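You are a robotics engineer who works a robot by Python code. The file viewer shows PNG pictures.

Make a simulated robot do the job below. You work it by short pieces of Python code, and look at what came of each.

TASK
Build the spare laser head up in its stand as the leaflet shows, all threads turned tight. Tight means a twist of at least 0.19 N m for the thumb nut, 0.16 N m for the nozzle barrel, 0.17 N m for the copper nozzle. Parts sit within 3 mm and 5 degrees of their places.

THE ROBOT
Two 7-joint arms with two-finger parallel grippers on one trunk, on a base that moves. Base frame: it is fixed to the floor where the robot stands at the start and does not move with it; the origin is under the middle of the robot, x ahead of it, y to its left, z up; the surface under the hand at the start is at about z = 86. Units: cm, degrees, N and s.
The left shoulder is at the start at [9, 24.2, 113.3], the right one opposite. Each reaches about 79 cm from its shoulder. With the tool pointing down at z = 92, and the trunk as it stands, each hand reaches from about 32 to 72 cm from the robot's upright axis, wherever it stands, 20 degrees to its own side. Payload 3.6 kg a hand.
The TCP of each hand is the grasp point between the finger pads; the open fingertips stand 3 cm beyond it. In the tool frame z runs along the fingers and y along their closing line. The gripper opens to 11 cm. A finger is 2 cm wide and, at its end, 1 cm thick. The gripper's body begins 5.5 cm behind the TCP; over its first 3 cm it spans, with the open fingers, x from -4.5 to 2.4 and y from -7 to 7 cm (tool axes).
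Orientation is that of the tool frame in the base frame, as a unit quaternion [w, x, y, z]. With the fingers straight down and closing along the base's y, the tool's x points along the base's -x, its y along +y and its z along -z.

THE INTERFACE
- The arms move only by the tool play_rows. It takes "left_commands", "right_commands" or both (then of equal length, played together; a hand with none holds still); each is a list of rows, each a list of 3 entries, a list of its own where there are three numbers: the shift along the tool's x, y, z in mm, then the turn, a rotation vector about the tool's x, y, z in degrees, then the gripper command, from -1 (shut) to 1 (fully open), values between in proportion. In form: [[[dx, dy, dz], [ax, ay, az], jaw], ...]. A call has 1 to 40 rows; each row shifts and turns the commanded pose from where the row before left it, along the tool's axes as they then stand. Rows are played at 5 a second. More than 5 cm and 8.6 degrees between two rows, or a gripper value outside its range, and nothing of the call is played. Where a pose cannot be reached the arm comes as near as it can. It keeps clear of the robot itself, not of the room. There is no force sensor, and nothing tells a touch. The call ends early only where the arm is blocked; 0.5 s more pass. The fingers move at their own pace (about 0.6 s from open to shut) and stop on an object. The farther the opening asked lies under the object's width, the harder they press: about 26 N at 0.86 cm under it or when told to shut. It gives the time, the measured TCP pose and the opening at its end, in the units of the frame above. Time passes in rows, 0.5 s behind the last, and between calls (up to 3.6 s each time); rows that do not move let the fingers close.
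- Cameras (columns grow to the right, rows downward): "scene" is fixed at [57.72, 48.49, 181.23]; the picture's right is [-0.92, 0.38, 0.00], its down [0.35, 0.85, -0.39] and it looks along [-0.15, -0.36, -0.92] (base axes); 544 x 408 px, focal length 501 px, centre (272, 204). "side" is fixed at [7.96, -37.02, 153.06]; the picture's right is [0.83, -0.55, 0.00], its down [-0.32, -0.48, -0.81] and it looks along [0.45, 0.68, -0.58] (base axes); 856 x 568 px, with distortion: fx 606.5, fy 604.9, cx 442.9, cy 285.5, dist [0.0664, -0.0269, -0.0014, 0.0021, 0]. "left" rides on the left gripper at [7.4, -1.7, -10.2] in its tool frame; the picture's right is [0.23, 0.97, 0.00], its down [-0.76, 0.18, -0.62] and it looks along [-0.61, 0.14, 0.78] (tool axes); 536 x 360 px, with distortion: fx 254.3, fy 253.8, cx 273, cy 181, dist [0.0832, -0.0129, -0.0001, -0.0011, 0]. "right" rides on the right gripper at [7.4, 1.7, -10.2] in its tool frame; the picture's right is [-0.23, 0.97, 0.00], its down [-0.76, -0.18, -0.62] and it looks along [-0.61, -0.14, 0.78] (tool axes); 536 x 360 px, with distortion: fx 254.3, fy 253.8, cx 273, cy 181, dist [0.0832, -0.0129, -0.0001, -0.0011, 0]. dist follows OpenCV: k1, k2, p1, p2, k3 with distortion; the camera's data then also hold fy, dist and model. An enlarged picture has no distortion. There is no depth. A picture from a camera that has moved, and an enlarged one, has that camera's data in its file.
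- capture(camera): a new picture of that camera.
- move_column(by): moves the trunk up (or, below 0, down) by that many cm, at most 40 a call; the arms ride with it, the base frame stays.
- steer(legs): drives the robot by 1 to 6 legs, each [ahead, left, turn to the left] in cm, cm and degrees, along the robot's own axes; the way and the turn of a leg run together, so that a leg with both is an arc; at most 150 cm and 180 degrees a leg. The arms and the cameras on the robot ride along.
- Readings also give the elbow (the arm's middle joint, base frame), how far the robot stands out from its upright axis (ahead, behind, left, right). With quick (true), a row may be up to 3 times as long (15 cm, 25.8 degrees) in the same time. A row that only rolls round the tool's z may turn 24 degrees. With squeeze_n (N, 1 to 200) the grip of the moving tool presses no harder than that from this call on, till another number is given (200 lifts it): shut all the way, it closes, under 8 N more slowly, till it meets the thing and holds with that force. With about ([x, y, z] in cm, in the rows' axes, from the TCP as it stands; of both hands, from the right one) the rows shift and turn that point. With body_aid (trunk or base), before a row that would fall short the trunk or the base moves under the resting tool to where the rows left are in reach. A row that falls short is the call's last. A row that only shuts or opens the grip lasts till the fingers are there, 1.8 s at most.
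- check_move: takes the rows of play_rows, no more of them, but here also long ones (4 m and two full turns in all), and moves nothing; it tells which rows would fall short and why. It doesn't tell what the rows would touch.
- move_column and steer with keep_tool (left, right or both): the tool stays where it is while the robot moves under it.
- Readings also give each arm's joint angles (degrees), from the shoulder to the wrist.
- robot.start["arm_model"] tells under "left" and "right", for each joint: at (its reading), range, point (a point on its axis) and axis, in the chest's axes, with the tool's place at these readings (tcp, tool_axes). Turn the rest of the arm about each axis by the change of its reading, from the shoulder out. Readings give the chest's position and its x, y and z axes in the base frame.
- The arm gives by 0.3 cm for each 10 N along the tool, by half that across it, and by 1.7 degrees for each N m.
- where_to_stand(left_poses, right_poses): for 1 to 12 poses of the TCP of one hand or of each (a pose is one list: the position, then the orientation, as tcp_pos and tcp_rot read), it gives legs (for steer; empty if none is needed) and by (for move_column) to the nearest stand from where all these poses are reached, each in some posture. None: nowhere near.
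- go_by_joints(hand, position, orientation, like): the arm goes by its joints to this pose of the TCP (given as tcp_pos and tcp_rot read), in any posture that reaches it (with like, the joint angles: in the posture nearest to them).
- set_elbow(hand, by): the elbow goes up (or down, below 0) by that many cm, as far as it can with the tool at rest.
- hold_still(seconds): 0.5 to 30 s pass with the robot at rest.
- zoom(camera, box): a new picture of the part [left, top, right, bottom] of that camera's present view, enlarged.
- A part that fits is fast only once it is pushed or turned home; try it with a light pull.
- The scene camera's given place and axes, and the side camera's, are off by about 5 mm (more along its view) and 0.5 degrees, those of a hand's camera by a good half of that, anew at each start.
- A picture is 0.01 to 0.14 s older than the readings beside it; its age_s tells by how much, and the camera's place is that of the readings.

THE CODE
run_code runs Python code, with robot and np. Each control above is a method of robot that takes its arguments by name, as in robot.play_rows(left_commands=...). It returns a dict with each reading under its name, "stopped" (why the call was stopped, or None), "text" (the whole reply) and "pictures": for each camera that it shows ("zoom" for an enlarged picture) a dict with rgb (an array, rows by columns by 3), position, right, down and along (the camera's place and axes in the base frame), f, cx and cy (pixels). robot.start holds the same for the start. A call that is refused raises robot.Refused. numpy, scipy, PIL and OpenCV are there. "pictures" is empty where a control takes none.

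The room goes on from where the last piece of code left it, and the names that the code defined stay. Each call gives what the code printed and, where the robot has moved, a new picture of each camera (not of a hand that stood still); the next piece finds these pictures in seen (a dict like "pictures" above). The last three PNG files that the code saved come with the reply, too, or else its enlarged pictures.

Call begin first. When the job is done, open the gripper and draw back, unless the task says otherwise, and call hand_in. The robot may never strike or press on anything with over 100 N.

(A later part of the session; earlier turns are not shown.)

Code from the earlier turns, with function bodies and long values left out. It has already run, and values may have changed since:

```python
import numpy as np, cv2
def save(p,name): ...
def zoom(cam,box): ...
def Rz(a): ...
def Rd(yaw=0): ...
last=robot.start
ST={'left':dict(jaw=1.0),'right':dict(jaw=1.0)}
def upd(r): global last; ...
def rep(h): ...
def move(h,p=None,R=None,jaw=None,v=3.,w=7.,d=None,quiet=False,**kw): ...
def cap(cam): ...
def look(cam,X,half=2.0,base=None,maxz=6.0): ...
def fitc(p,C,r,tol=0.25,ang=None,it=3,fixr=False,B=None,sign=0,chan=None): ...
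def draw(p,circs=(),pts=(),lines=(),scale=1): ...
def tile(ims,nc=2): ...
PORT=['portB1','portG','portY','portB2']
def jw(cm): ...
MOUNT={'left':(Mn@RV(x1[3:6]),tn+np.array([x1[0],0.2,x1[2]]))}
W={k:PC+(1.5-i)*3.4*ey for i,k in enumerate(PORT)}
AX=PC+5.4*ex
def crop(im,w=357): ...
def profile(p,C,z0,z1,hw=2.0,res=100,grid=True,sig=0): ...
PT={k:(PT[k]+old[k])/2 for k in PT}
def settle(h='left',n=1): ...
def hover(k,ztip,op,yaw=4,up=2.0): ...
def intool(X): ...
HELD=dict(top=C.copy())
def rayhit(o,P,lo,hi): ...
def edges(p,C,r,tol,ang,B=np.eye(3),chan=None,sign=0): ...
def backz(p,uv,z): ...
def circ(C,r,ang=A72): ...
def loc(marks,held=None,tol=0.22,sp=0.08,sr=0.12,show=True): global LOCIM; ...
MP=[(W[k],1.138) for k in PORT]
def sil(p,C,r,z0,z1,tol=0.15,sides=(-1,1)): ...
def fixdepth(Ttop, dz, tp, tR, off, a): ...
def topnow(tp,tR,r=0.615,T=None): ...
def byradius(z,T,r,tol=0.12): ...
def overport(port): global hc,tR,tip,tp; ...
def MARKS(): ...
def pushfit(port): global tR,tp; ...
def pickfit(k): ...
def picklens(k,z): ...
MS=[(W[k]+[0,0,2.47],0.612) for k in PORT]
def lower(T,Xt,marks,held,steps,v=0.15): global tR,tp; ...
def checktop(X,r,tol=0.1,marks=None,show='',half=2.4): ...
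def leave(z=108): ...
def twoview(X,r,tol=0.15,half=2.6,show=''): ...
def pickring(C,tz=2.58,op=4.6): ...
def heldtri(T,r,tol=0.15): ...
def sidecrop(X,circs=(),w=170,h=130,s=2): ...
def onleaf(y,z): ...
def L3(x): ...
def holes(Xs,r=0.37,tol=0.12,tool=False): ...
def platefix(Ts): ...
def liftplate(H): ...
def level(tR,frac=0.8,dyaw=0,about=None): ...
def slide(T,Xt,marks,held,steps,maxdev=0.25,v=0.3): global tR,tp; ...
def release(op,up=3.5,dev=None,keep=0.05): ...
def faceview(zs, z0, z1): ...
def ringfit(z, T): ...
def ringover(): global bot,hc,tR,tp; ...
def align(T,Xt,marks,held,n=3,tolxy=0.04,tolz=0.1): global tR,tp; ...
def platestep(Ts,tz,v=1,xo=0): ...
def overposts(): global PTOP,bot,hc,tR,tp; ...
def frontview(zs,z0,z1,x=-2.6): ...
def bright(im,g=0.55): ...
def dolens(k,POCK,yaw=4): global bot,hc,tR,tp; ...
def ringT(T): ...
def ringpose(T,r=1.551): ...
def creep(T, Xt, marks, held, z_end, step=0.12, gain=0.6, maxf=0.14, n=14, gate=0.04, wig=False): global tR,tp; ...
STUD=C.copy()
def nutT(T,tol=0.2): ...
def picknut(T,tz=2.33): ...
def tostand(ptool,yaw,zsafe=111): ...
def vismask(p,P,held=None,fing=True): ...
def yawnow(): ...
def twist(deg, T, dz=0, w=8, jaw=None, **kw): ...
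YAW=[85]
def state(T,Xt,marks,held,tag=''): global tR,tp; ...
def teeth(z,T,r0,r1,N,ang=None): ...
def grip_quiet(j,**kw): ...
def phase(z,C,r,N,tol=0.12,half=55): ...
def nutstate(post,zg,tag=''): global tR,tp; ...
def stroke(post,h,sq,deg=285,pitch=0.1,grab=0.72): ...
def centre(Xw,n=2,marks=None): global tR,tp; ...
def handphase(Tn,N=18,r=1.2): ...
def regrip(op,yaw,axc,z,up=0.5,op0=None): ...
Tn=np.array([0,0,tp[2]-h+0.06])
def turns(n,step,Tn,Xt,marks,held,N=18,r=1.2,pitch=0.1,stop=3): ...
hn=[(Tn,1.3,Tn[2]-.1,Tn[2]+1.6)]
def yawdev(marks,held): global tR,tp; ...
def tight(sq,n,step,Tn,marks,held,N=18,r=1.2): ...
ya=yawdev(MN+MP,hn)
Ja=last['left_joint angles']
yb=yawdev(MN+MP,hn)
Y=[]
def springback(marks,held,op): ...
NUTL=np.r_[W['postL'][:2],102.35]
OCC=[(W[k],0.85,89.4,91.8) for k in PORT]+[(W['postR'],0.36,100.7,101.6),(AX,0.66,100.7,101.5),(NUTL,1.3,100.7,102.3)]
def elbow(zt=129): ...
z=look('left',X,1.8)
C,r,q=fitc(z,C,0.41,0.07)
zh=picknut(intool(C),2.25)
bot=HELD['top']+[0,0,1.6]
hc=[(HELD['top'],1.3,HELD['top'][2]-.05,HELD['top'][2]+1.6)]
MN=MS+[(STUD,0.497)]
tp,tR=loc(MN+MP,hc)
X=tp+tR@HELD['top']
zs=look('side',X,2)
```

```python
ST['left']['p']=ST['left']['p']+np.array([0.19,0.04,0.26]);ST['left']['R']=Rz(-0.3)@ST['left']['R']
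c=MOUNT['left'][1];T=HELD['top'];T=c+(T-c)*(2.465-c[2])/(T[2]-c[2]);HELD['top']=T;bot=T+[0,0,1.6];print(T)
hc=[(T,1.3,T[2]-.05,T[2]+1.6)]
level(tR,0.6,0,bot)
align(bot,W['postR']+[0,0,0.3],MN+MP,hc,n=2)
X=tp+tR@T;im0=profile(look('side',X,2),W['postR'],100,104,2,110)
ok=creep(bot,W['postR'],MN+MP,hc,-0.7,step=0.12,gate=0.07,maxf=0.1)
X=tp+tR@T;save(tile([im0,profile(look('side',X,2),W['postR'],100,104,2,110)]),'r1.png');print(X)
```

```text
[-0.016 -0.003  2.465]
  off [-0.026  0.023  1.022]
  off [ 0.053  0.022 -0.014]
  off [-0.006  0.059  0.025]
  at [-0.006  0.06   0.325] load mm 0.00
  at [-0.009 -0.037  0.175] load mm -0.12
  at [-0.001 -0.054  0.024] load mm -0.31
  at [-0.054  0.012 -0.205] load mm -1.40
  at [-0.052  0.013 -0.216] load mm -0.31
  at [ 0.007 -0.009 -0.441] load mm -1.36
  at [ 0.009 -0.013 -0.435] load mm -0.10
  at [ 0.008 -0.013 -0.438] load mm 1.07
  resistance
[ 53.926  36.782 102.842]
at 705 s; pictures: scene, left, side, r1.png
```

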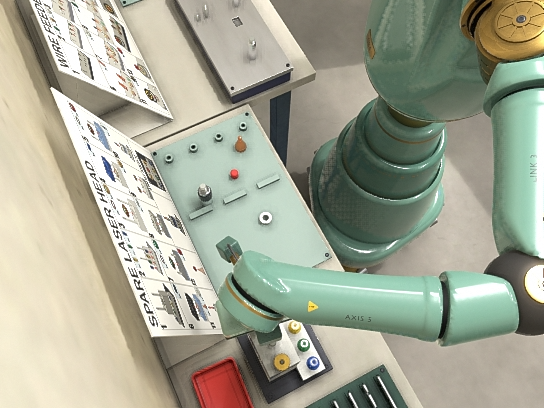

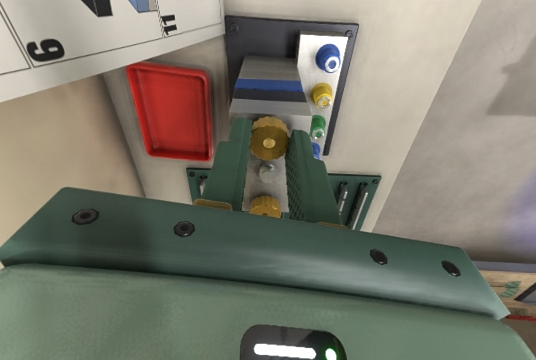

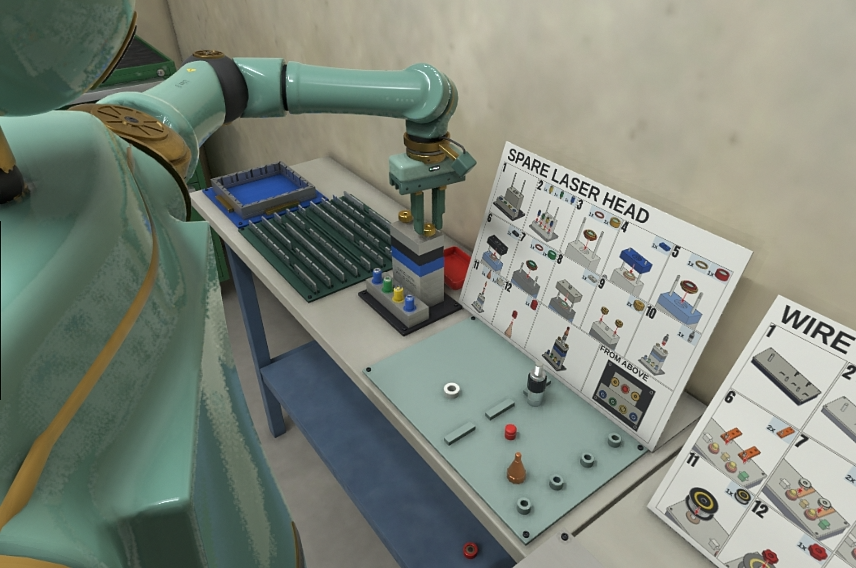

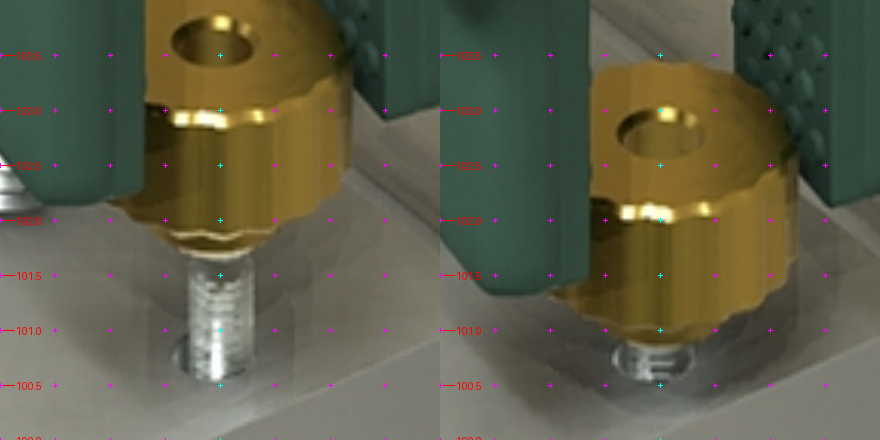

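```python
move('left',d=[0,0,0.04],quiet=True)
for i in range(3):
    twist(88,T,0.022);settle();state(T,W['postR'],MN+MP,hc)
move('left',d=[0,0,0.28],v=0.1,quiet=True);settle();state(T,W['postR'],MN+MP,hc,'pull')
move('left',d=[0,0,-0.13],quiet=True)
AXC=ST['left']['p']+ST['left']['R']@np.array([T[0],T[1],0])
regrip(3.1,95,AXC,AXC[2]-0.2)
h,ph,z,zs=nutstate('postR',102.72)
save(tile([profile(zs,W['postR'],100,104,2,110),z['rgb']]),'r1.png');rep('left')
```

```text
yaw -3 at [-0.031  0.008  1.138] dev mm [-0.462 -0.991  1.344] rot [-0.183  0.014 -0.151] op 2.25 J7 59.3
 yaw -91 at [-0.007  0.029  1.082] dev mm [-0.233 -0.954  1.003] rot [ 0.213 -0.006  0.129] op 2.25 J7 -27.5
 yaw -179 at [0.015 0.02  1.059] dev mm [-0.068 -0.937  0.996] rot [-0.029 -0.127 -0.069] op 2.25 J7 -116.0
pull yaw -179 at [0.055 0.006 1.153] dev mm [ 0.328 -1.08  -0.864] rot [-0.036 -0.137 -0.136] op 2.25 J7 -115.8
 top z 102.700 phase 19.4 amp 0.030 tcp-post [-0.059 -0.002] tcp z 105.07
left p [ 53.9  36.8 105.1] err(mm) [-0.365 -0.995  0.454] rot [-0.084 -0.044 -0.242] open 3.18 J [61.9, 81.0, -62.3, 94.1, 117.8, -104.6, 157.2] stop None
at 721 s; pictures: scene, left, side, r1.png
```

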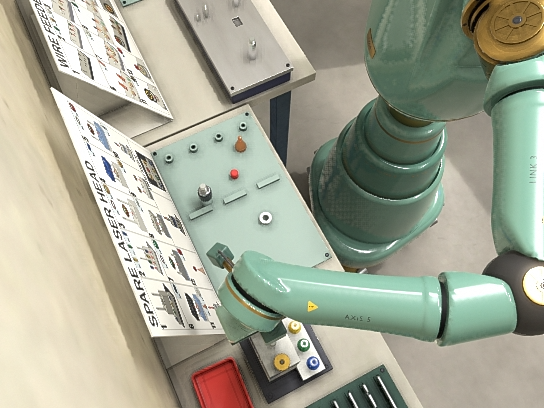

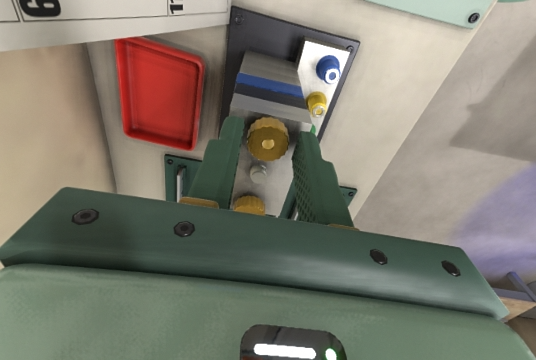

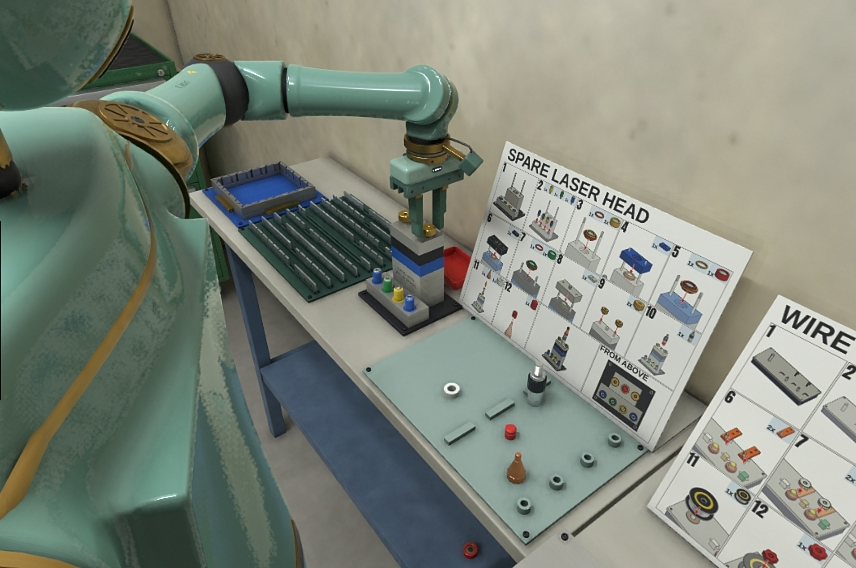

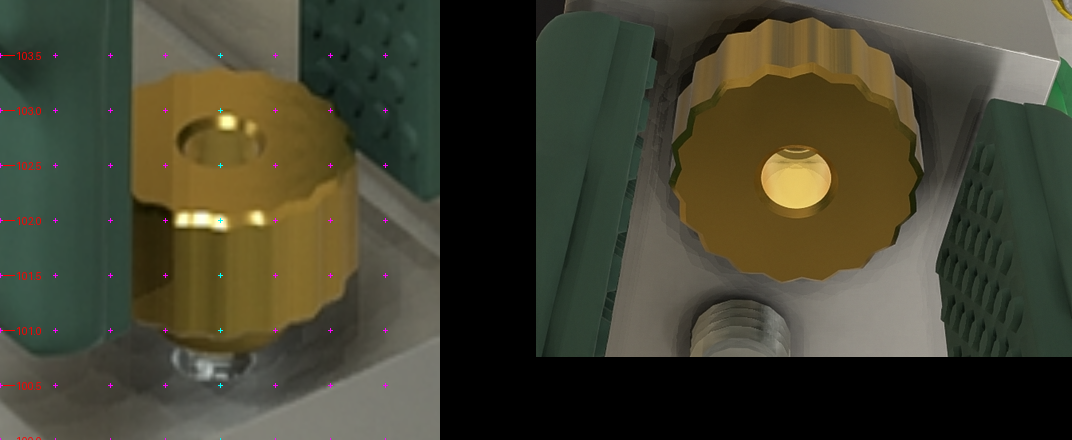

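```python
def stroke2(post,h,sq,deg=285,pitch=0.1,y0=95):
    global AXC
    AXC=centre(np.r_[W[post][:2],max(h-0.75,101.8)+3],n=1)
    grip_quiet(-1,squeeze_n=sq);settle();op=last['left_opening']
    twist(deg,np.zeros(3),pitch*deg/360,w=12);settle();print('  opening',op,'->',last['left_opening'])
    hn=h-pitch*deg/360
    regrip(3.1,y0,AXC,AXC[2]-0.03)
    return nutstate(post,hn,'stroke')
ims=[]
for i in range(4):
    h0=h;h,ph,z,zs=stroke2('postR',h,12);ims.append(profile(zs,W['postR'],100,104,2,100))
    if h0-h<0.04: break
save(tile(ims,4),'r1.png')
```

```text
centred [-0.018 -0.005  0.069] bias [-0.09  -0.114  0.051]
  opening 2.37 -> 2.37
stroke top z 102.621 phase 13.9 amp 0.031 tcp-post [0.065 0.054] tcp z 105.02
centred [-0.043 -0.012  0.006] bias [-0.047 -0.065  0.156]
  opening 2.4 -> 2.4
stroke top z 102.542 phase 9.1 amp 0.030 tcp-post [-0.036  0.017] tcp z 105.01
centred [ 0.004  0.025 -0.061] bias [-0.08  -0.035  0.291]
  opening 2.36 -> 2.36
stroke top z 102.463 phase 4.5 amp 0.030 tcp-post [0.098 0.028] tcp z 104.79
centred [-0.09  -0.019  0.059] bias [-0.027 -0.018  0.345]
  opening 2.35 -> 2.28
stroke top z 102.393 phase 12.7 amp 0.030 tcp-post [-0.048  0.013] tcp z 104.88
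at 782 s; pictures: scene, side, r1.png
```

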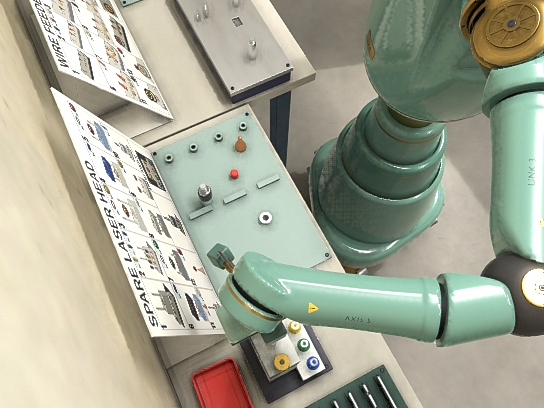

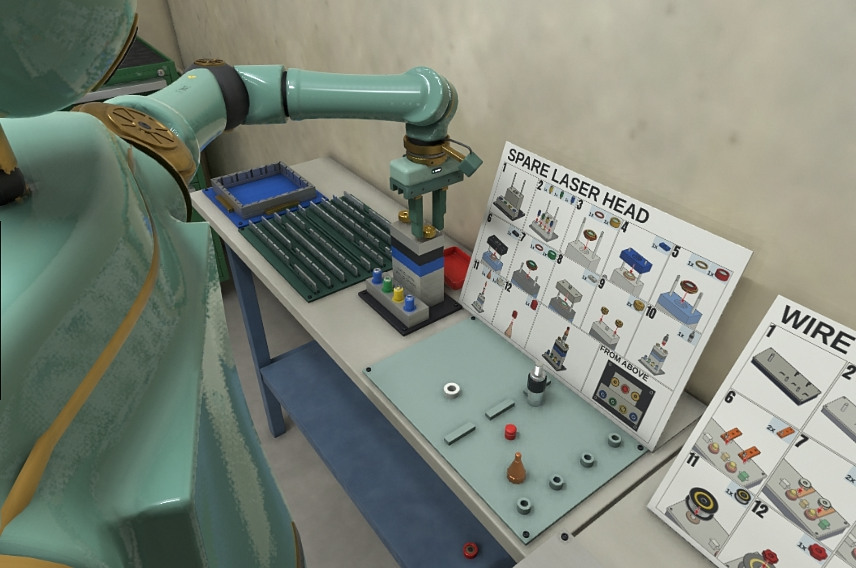

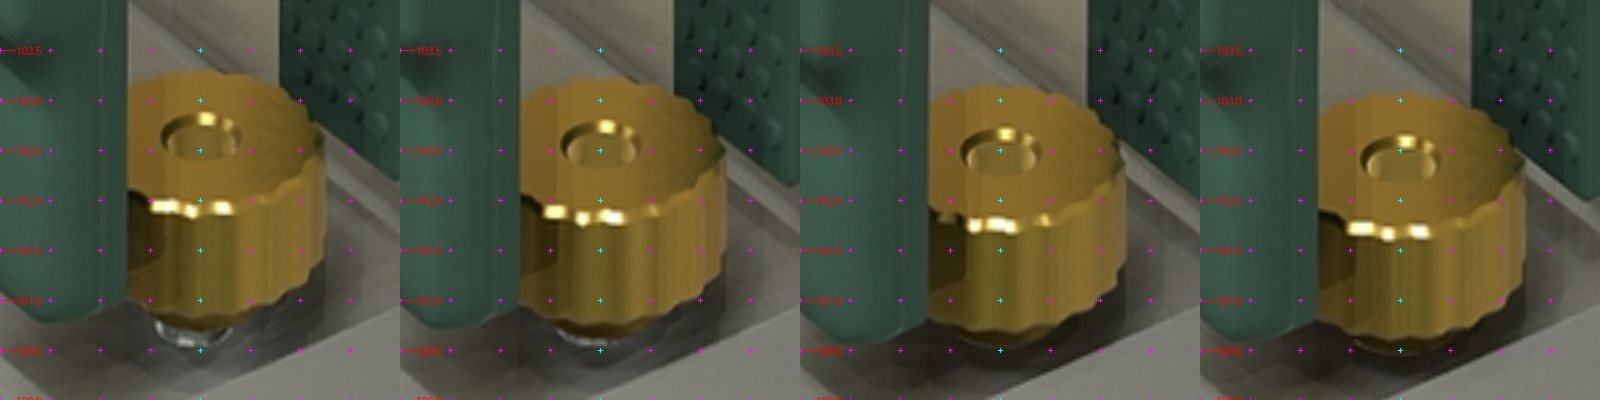

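```python
AXC=centre(np.r_[W['postR'][:2],104.76])
grip_quiet(-1,squeeze_n=12);settle()
Tn=np.array([0,0,tp[2]-h+0.06]);hn=[(Tn,1.3,Tn[2]-.1,Tn[2]+1.6)]
sl=turns(10,27,Tn,W['postR'],MN+MP,hn,pitch=0)
save(tile([profile(look('side',W['postR'],2),W['postR'],100,104,2,110),cap('left')['rgb']]),'r1.png')
```

```text
centred [0.032 0.028 0.028] bias [-0.085 -0.024  0.44 ]
slip 0.1 (0.027) yaw 68 at [-0.003  0.031  3.122] dev mm [-0.986 -0.027  4.726] rot [-0.094 -0.062 -0.065] op 2.31 J7 130.7
slip 0.3 (0.028) yaw 41 at [-0.038  0.035  3.136] dev mm [-1.338  0.015  4.858] rot [-0.069 -0.234 -0.143] op 2.31 J7 104.0
slip -0.5 (0.029) yaw 14 at [-0.069  0.004  3.126] dev mm [-1.648 -0.299  4.758] rot [ 0.098 -0.4   -0.152] op 2.31 J7 76.8
slip 6.1 (0.018) yaw -13 at [ 0.099 -0.011  3.098] dev mm [ 0.039 -0.446  4.481] rot [-0.215  0.174 -0.238] op 2.37 J7 49.5
at 791 s; pictures: scene, left, side, r1.png
```

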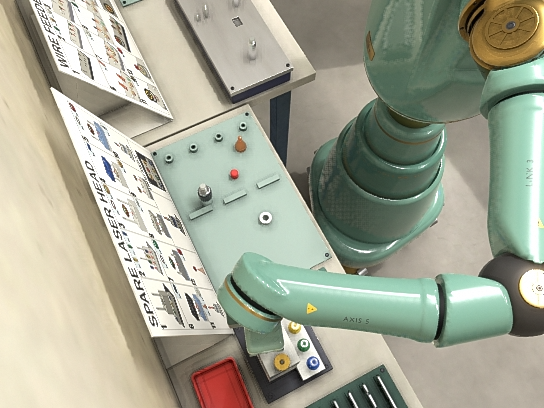

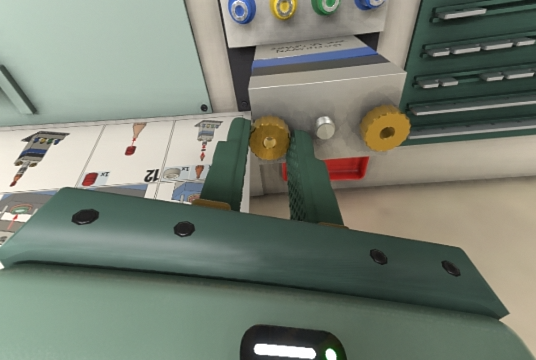

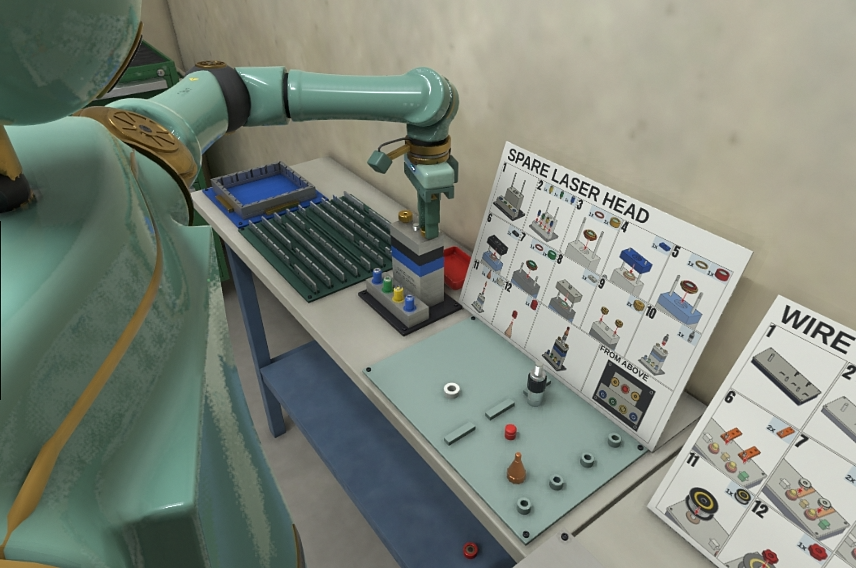

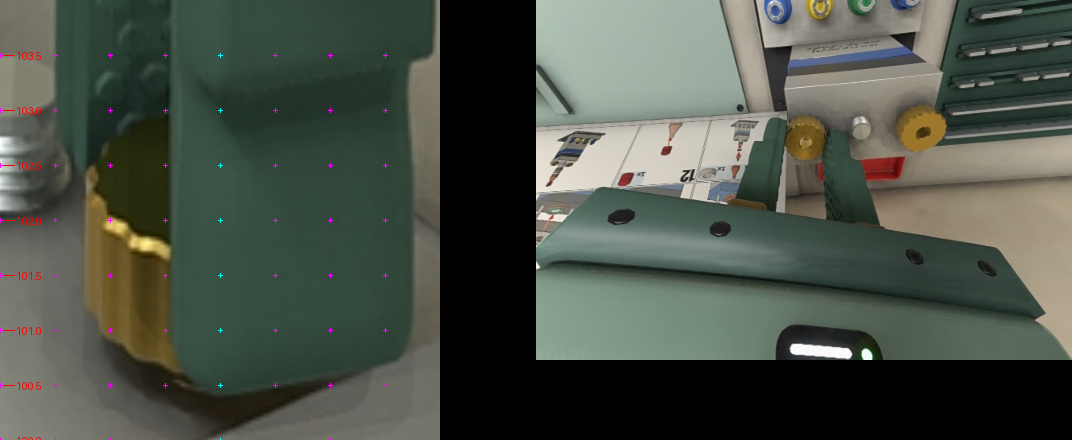

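```python
ST['left']['p']=ST['left']['p']+np.array([-0.07,-0.02,0.45])
y1=tight(18,6,7,Tn,MN+MP,hn)
springback(MN+MP,hn,2.75)
save(cap('left'),'r1.png')
```

```text
sq 18 yaw -20 slip 7.1 of 7 windup -0.33 op 2.36 tcp [ 54.018  36.763 104.774]
sq 18 yaw -27 slip -6.4 of 7 windup 0.08 op 2.31 tcp [ 54.06   36.733 104.79 ]
sq 18 yaw -34 slip -0.1 of 7 windup -0.14 op 2.26 tcp [ 53.998  36.747 104.808]
sq 18 yaw -41 slip 2.6 of 7 windup 0.00 op 2.26 tcp [ 54.002  36.726 104.803]
sq 18 yaw -48 slip 2.1 of 7 windup -0.17 op 2.32 tcp [ 53.977  36.738 104.792]
sq 18 yaw -55 slip -4.7 of 7 windup -0.02 op 2.33 tcp [ 54.01   36.672 104.788]
springback 0.348 deg -> 0.20 Nm shift mm [-0.362  0.589  0.235]
at 801 s; pictures: scene, left, side, r1.png
```

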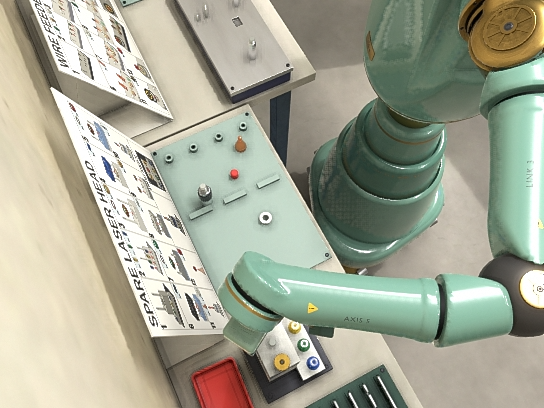

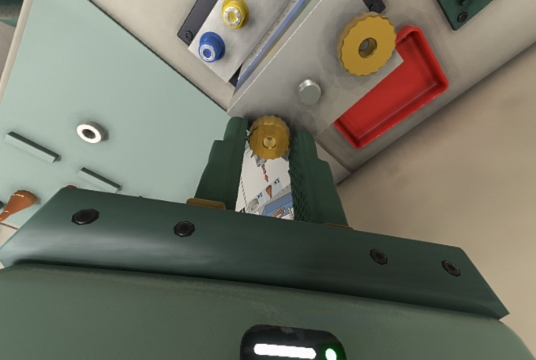

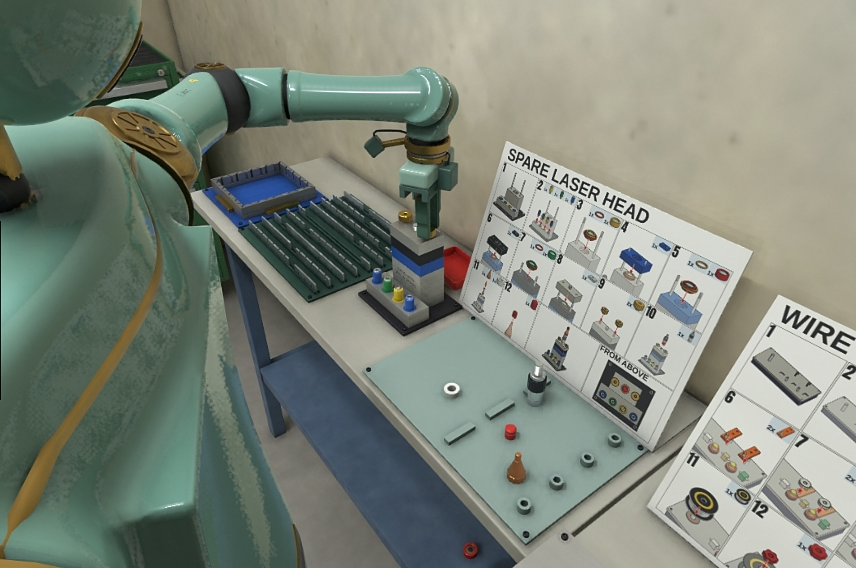

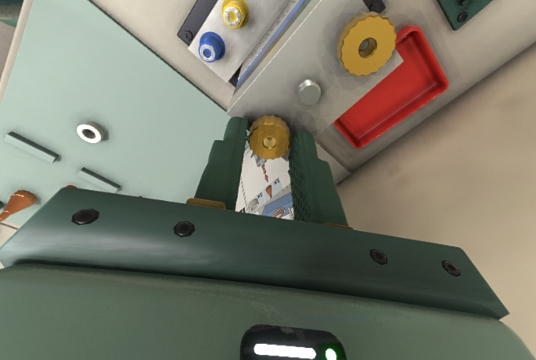

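```python
AXC=ST['left']['p']+[-0.04,0.05,0]
regrip(3.1,92,AXC,AXC[2])
h,ph,z,zs=nutstate('postR',102.35)
AXC=centre(np.r_[W['postR'][:2],104.45])
Tn=np.array([0,0,tp[2]-102.35+0.06]);hn=[(Tn,1.3,Tn[2]-.1,Tn[2]+1.6)]
print('free',yawdev(MN+MP,hn))
y1=tight(22,4,6,Tn,MN+MP,hn)
springback(MN+MP,hn,2.75)
h,ph,z,zs=nutstate('postR',102.35)
save(tile([profile(zs,W['postR'],100,104,2,110),z['rgb']]),'r1.png')
```

```text
top z 102.370 phase 7.3 amp 0.030 tcp-post [0.054 0.068] tcp z 104.85
centred [-0.013 -0.044 -0.027] bias [ 0.055 -0.034  0.046]
free -0.556890531269986
sq 22 yaw 86 slip 4.9 of 6 windup 0.09 op 2.36 tcp [ 53.92   36.745 104.411]
sq 22 yaw 80 slip 5.5 of 6 windup -0.08 op 2.33 tcp [ 53.928  36.737 104.42 ]
sq 22 yaw 74 slip 5.4 of 6 windup 0.03 op 2.32 tcp [ 53.901  36.769 104.413]
sq 22 yaw 68 slip 5.9 of 6 windup -0.03 op 2.29 tcp [ 53.792  36.757 104.463]
springback 0.068 deg -> 0.04 Nm shift mm [ 1.35  -0.376 -1.119]
 top z 102.370 phase 6.1 amp 0.030 tcp-post [ 0.024 -0.072] tcp z 104.35
at 815 s; pictures: scene, left, side, r1.png
```

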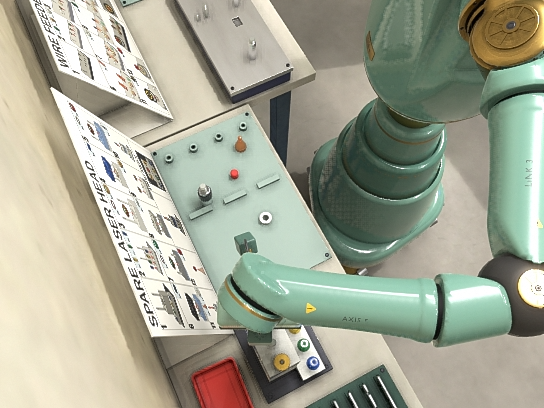

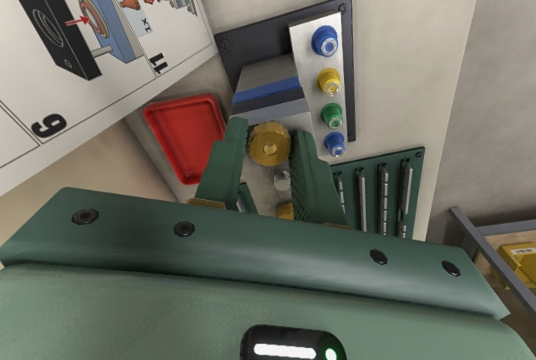

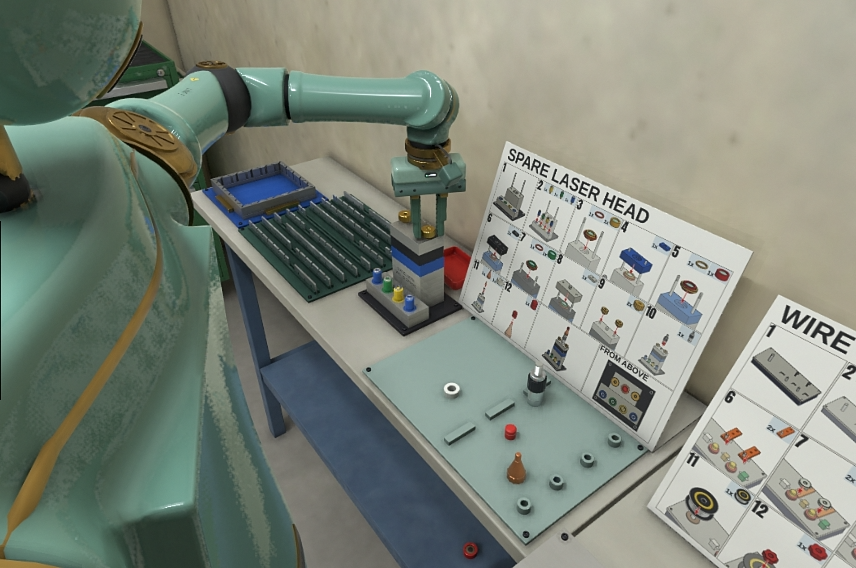

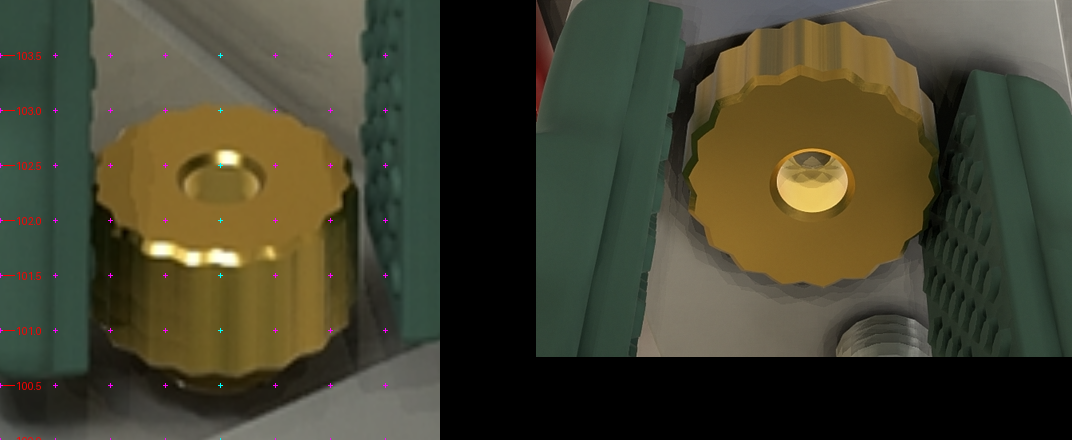

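```python
print('free',yawdev(MN+MP,hn))
y1=tight(200,5,4,Tn,MN+MP,hn)
springback(MN+MP,hn,2.75)
h,ph,z,zs=nutstate('postR',102.35)
save(tile([profile(zs,W['postR'],100,104,2,110),z['rgb']]),'r1.png')
```

```text
free -0.09459820378023391
sq 200 yaw 64 slip 3.3 of 4 windup -0.09 op 2.25 tcp [ 53.787  36.795 104.41 ]
sq 200 yaw 60 slip 1.5 of 4 windup 0.23 op 2.25 tcp [ 53.777  36.794 104.402]
sq 200 yaw 56 slip 0.6 of 4 windup 0.02 op 2.25 tcp [ 53.752  36.788 104.403]
sq 200 yaw 52 slip 0.3 of 4 windup -0.05 op 2.25 tcp [ 53.748  36.791 104.398]
sq 200 yaw 48 slip 0.2 of 4 windup 0.33 op 2.25 tcp [ 53.762  36.797 104.389]
springback 0.623 deg -> 0.37 Nm shift mm [ 0.644 -0.151  0.271]
 top z 102.370 phase 15.3 amp 0.029 tcp-post [-0.043 -0.029] tcp z 104.38
at 823 s; pictures: scene, left, side, r1.png
```

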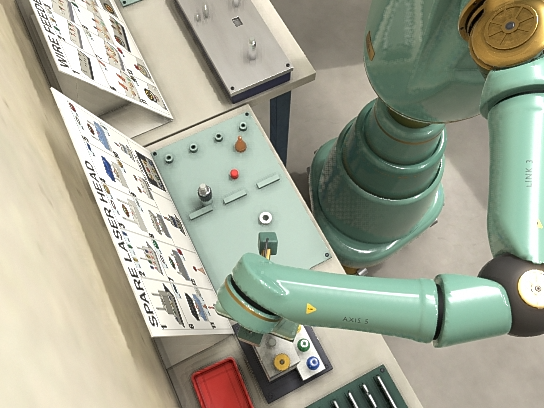

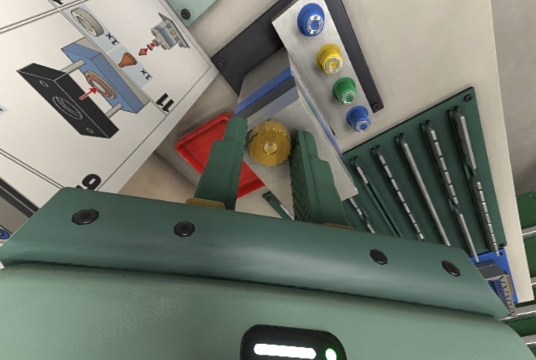

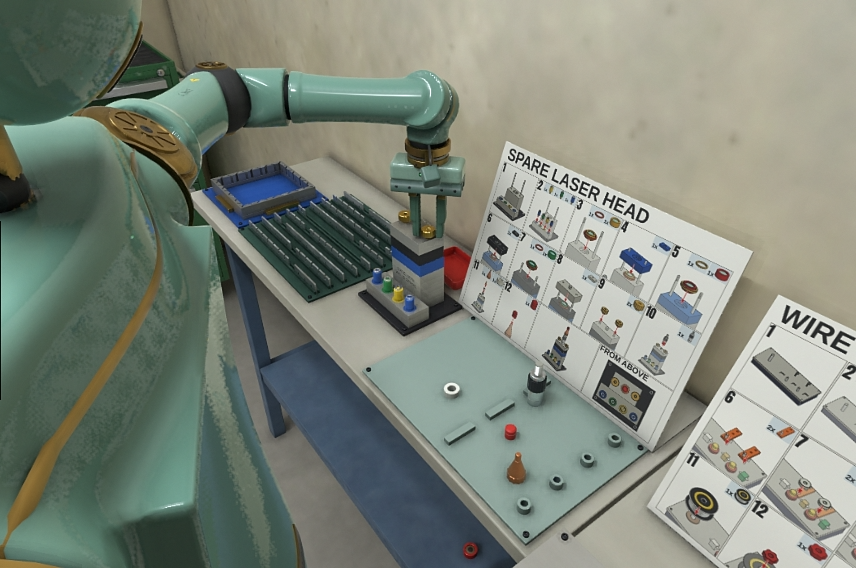

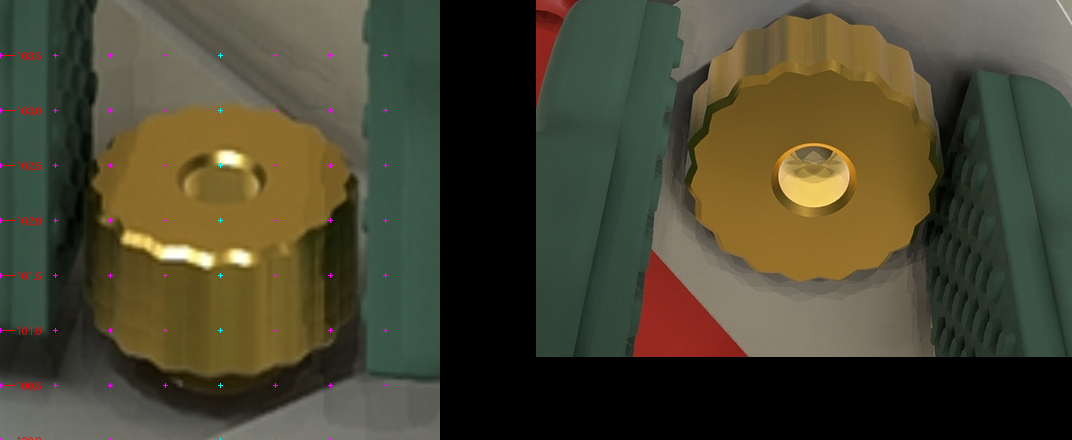

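```python
move('left',np.r_[ST['left']['p'][:2],110],v=1.5);elbow();rep('left')
zs=look('side',np.r_[AX[:2],101.5],5);save(zs,'r1.png')
```

```text
left p [ 53.89  36.79 109.94] err(mm) [ 0.349 -0.203 -0.6  ] rot [-0.091  0.279 -0.415] open 2.76 J [64.5, 81.4, -55.2, 95.2, 126.3, -118.2, 117.1] stop None
elbow [27.4, 48.86, 128.98] [92.6, 82.5, -88.4, 94.9, 125.6, -110.2, 113.0]
left p [ 53.87  36.62 109.84] err(mm) [ 0.149 -1.903 -1.6  ] rot [-0.091  0.279 -0.415] open 2.76 J [92.4, 82.3, -88.8, 94.7, 125.1, -109.4, 112.5] stop None
at 826 s; pictures: scene, left, side, r1.png
```

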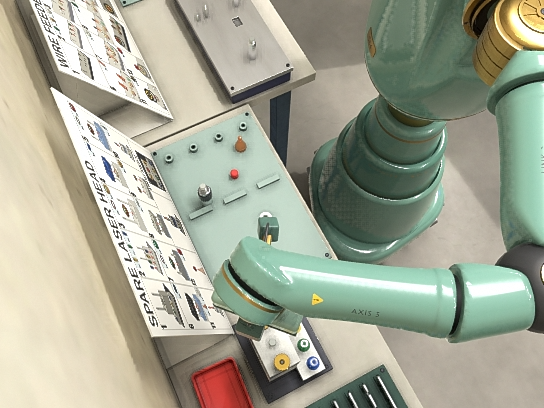

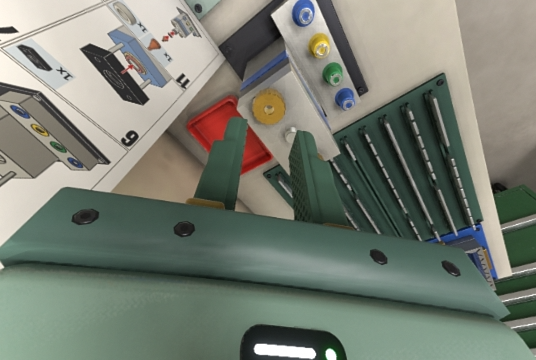

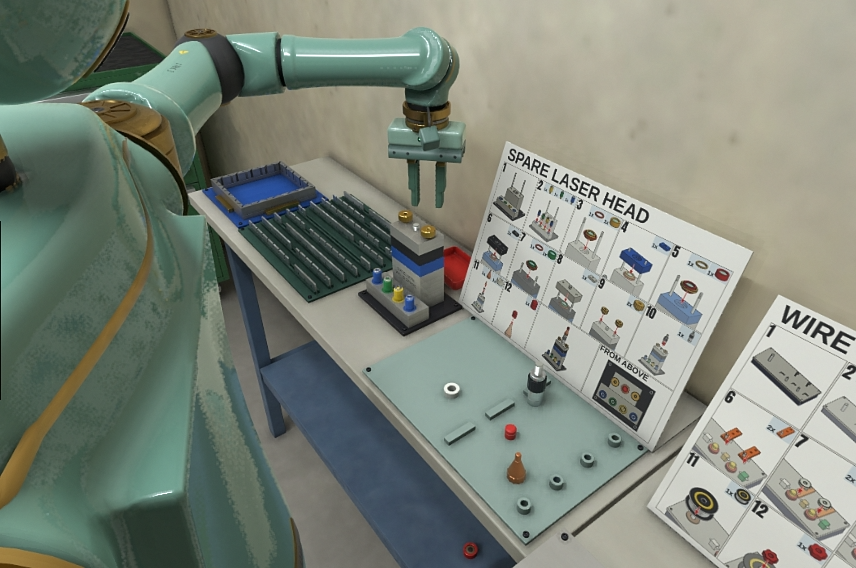

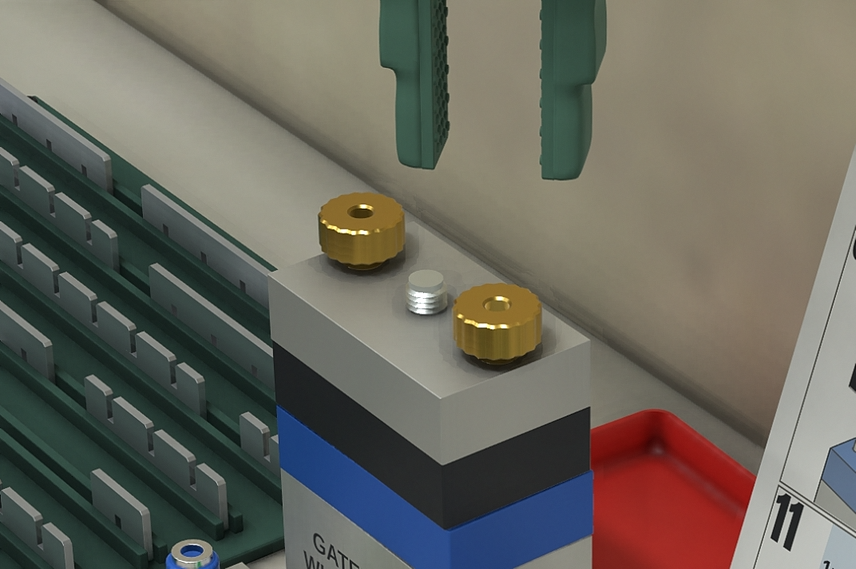

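```python
a=zoom('side',[462,250,602,343]);b=zoom('side',[590,300,730,393]);c=zoom('side',[505,300,645,393])
save(a,'r1.png');save(b,'r2.png');save(c,'r3.png')
```

```text
at 826 s; pictures: r1.png, r2.png, r3.png
```

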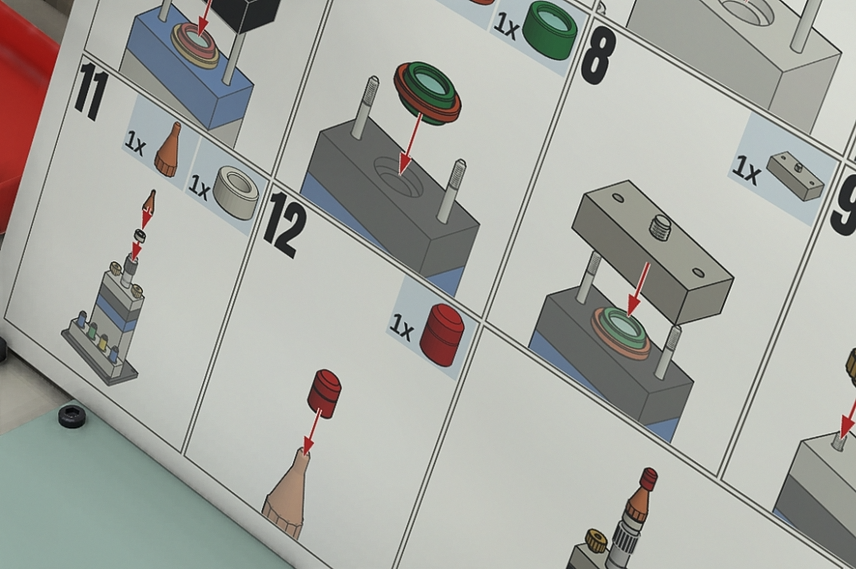

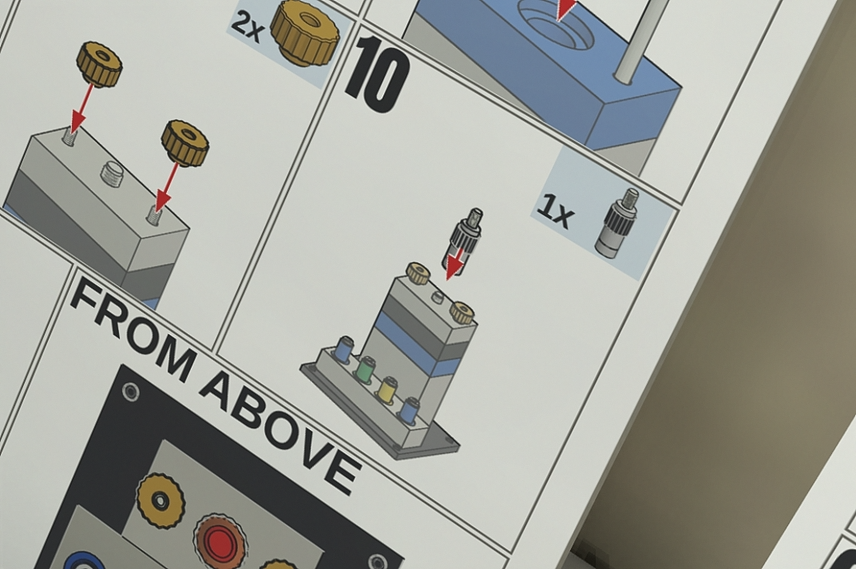

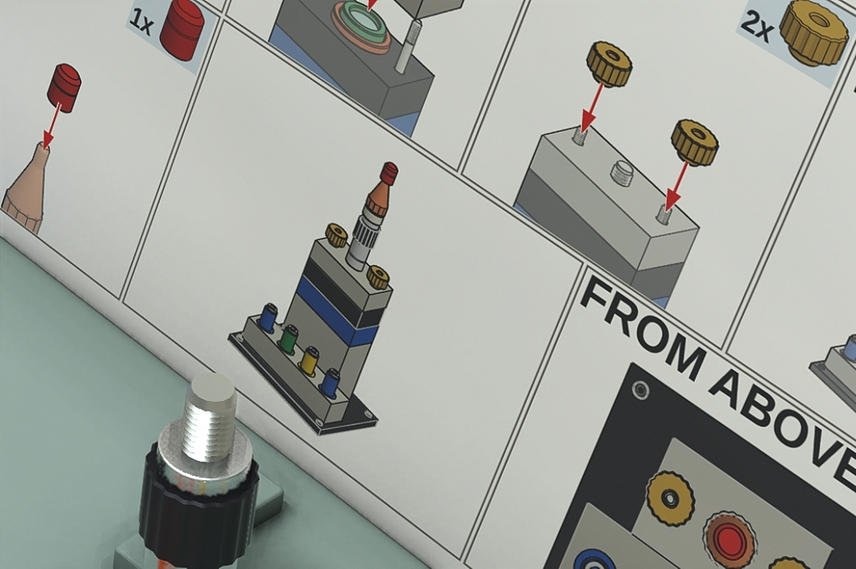

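```python
NL=np.r_[W['postL'][:2],102.35];NR=np.r_[W['postR'][:2],102.36]
OCC[4]=(NR,1.3,100.7,102.3)
move('left',np.r_[NL[:2],108],Rd(75),jaw=jw(3.2),v=2,quiet=True);YAW[0]=75
move('left',np.r_[NL[:2],105.9],v=1,quiet=True);settle();rep('left')
axc=centre(np.r_[NL[:2],105.9])
save(tile([crop(i) for i in LOCIM],3),'r1.png');save(look('side',NL,4),'r2.png')
```

```text
left p [ 53.63  43.31 105.83] err(mm) [ 1.774 -0.651 -0.7  ] rot [ 0.112  0.23  -0.275] open 3.12 J [87.6, 86.8, -89.6, 87.9, 121.1, -101.1, 124.8] stop None
centred [-0.022  0.061  0.046] bias [ 0.122 -0.033  0.04 ]
at 830 s; pictures: scene, left, side, r1.png, r2.png
```

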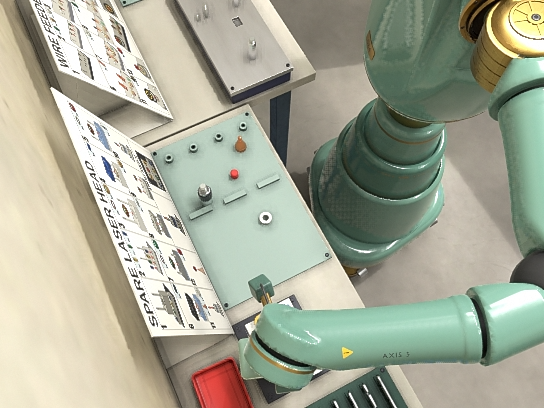

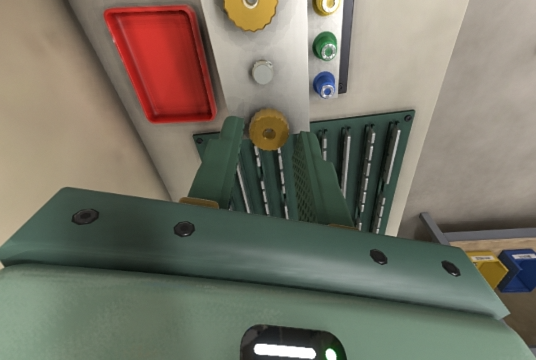

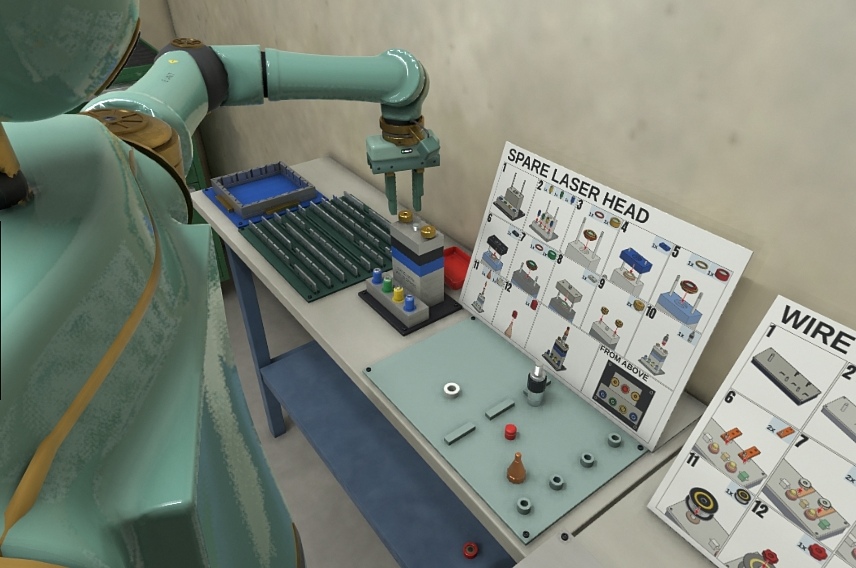

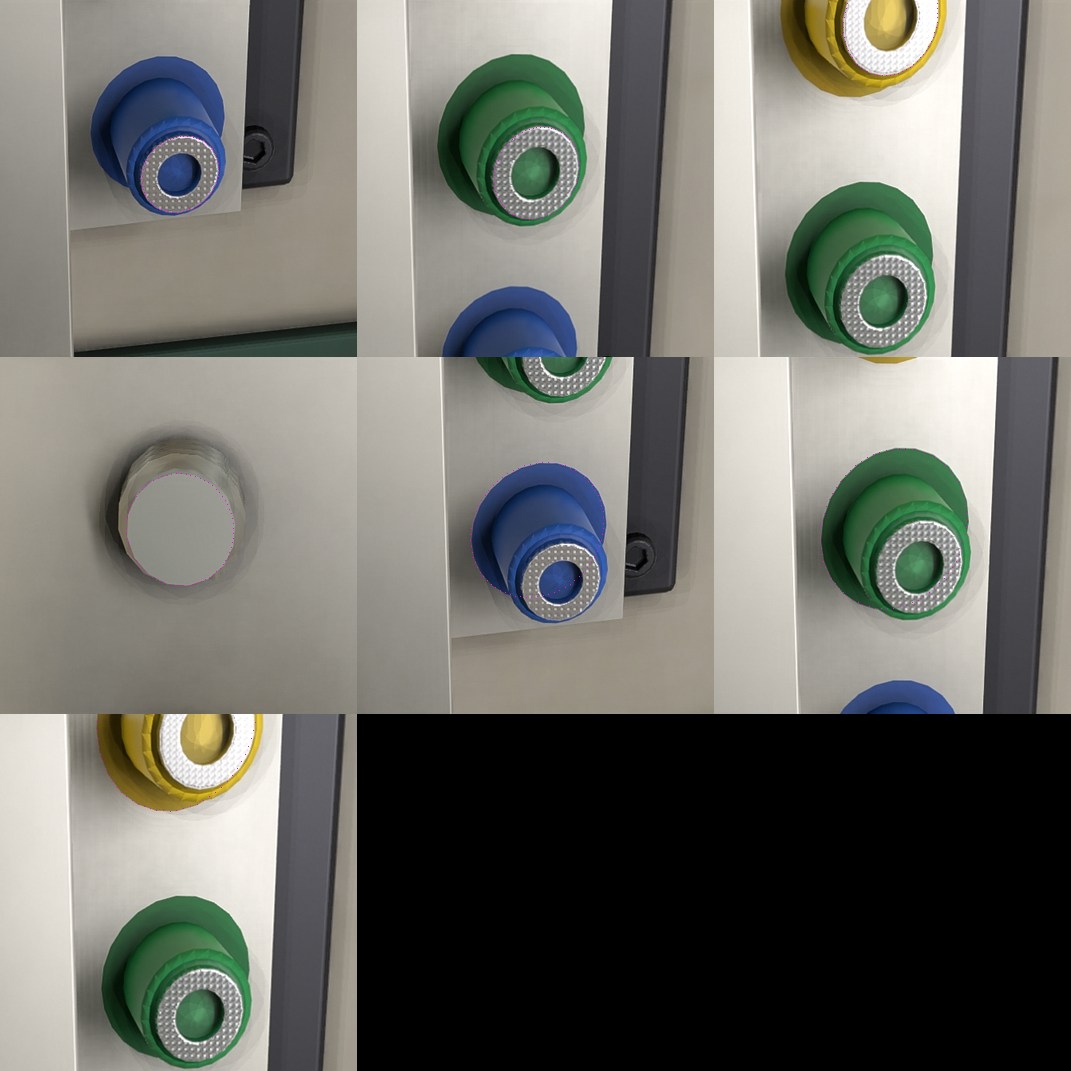

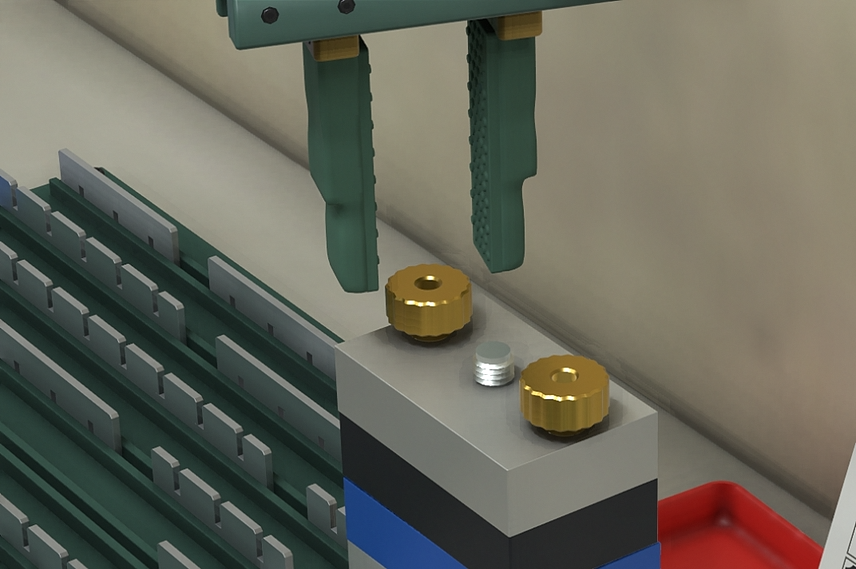

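```python
move('left',np.r_[axc[:2],104.38],v=0.6,quiet=True);settle()
tp,tR=loc(MN+MP);Tn=tR.T@(NL-tp);print(Tn)
grip_quiet(-1,squeeze_n=18);settle()
tp,tR=loc(MN+MP);Tn=tR.T@(NL-tp);print(Tn,last['left_opening'])
print('y0',yawdev(MN+MP,None))
y=tight(18,3,4,Tn,MN+MP,None)
```

```text
loc [ 53.396  43.374 104.438] d [ 0.044 -0.101  0.047 -0.005 -0.035  0.002] n 383 med mm 0.092 dev from cmd mm [ 0.656 -0.339  0.581]
[-0.015 -0.058  2.088]
loc [ 53.435  43.364 104.427] d [ 0.06  -0.116  0.047 -0.     0.002  0.026] n 385 med mm 0.092 dev from cmd mm [ 1.038 -0.436  0.471]
[-0.014 -0.016  2.077] 2.34
y0 -0.10474901113205341
sq 18 yaw 71 slip 3.5 of 4 windup 0.22 op 2.35 tcp [ 53.439  43.396 104.434]
sq 18 yaw 67 slip 3.1 of 4 windup 0.08 op 2.39 tcp [ 53.394  43.348 104.434]
sq 18 yaw 63 slip 3.5 of 4 windup 0.22 op 2.39 tcp [ 53.373  43.381 104.42 ]
at 837 s; pictures: scene, left, side, 4136_zoom.png, 4137_zoom.png, 4138_zoom.png
```

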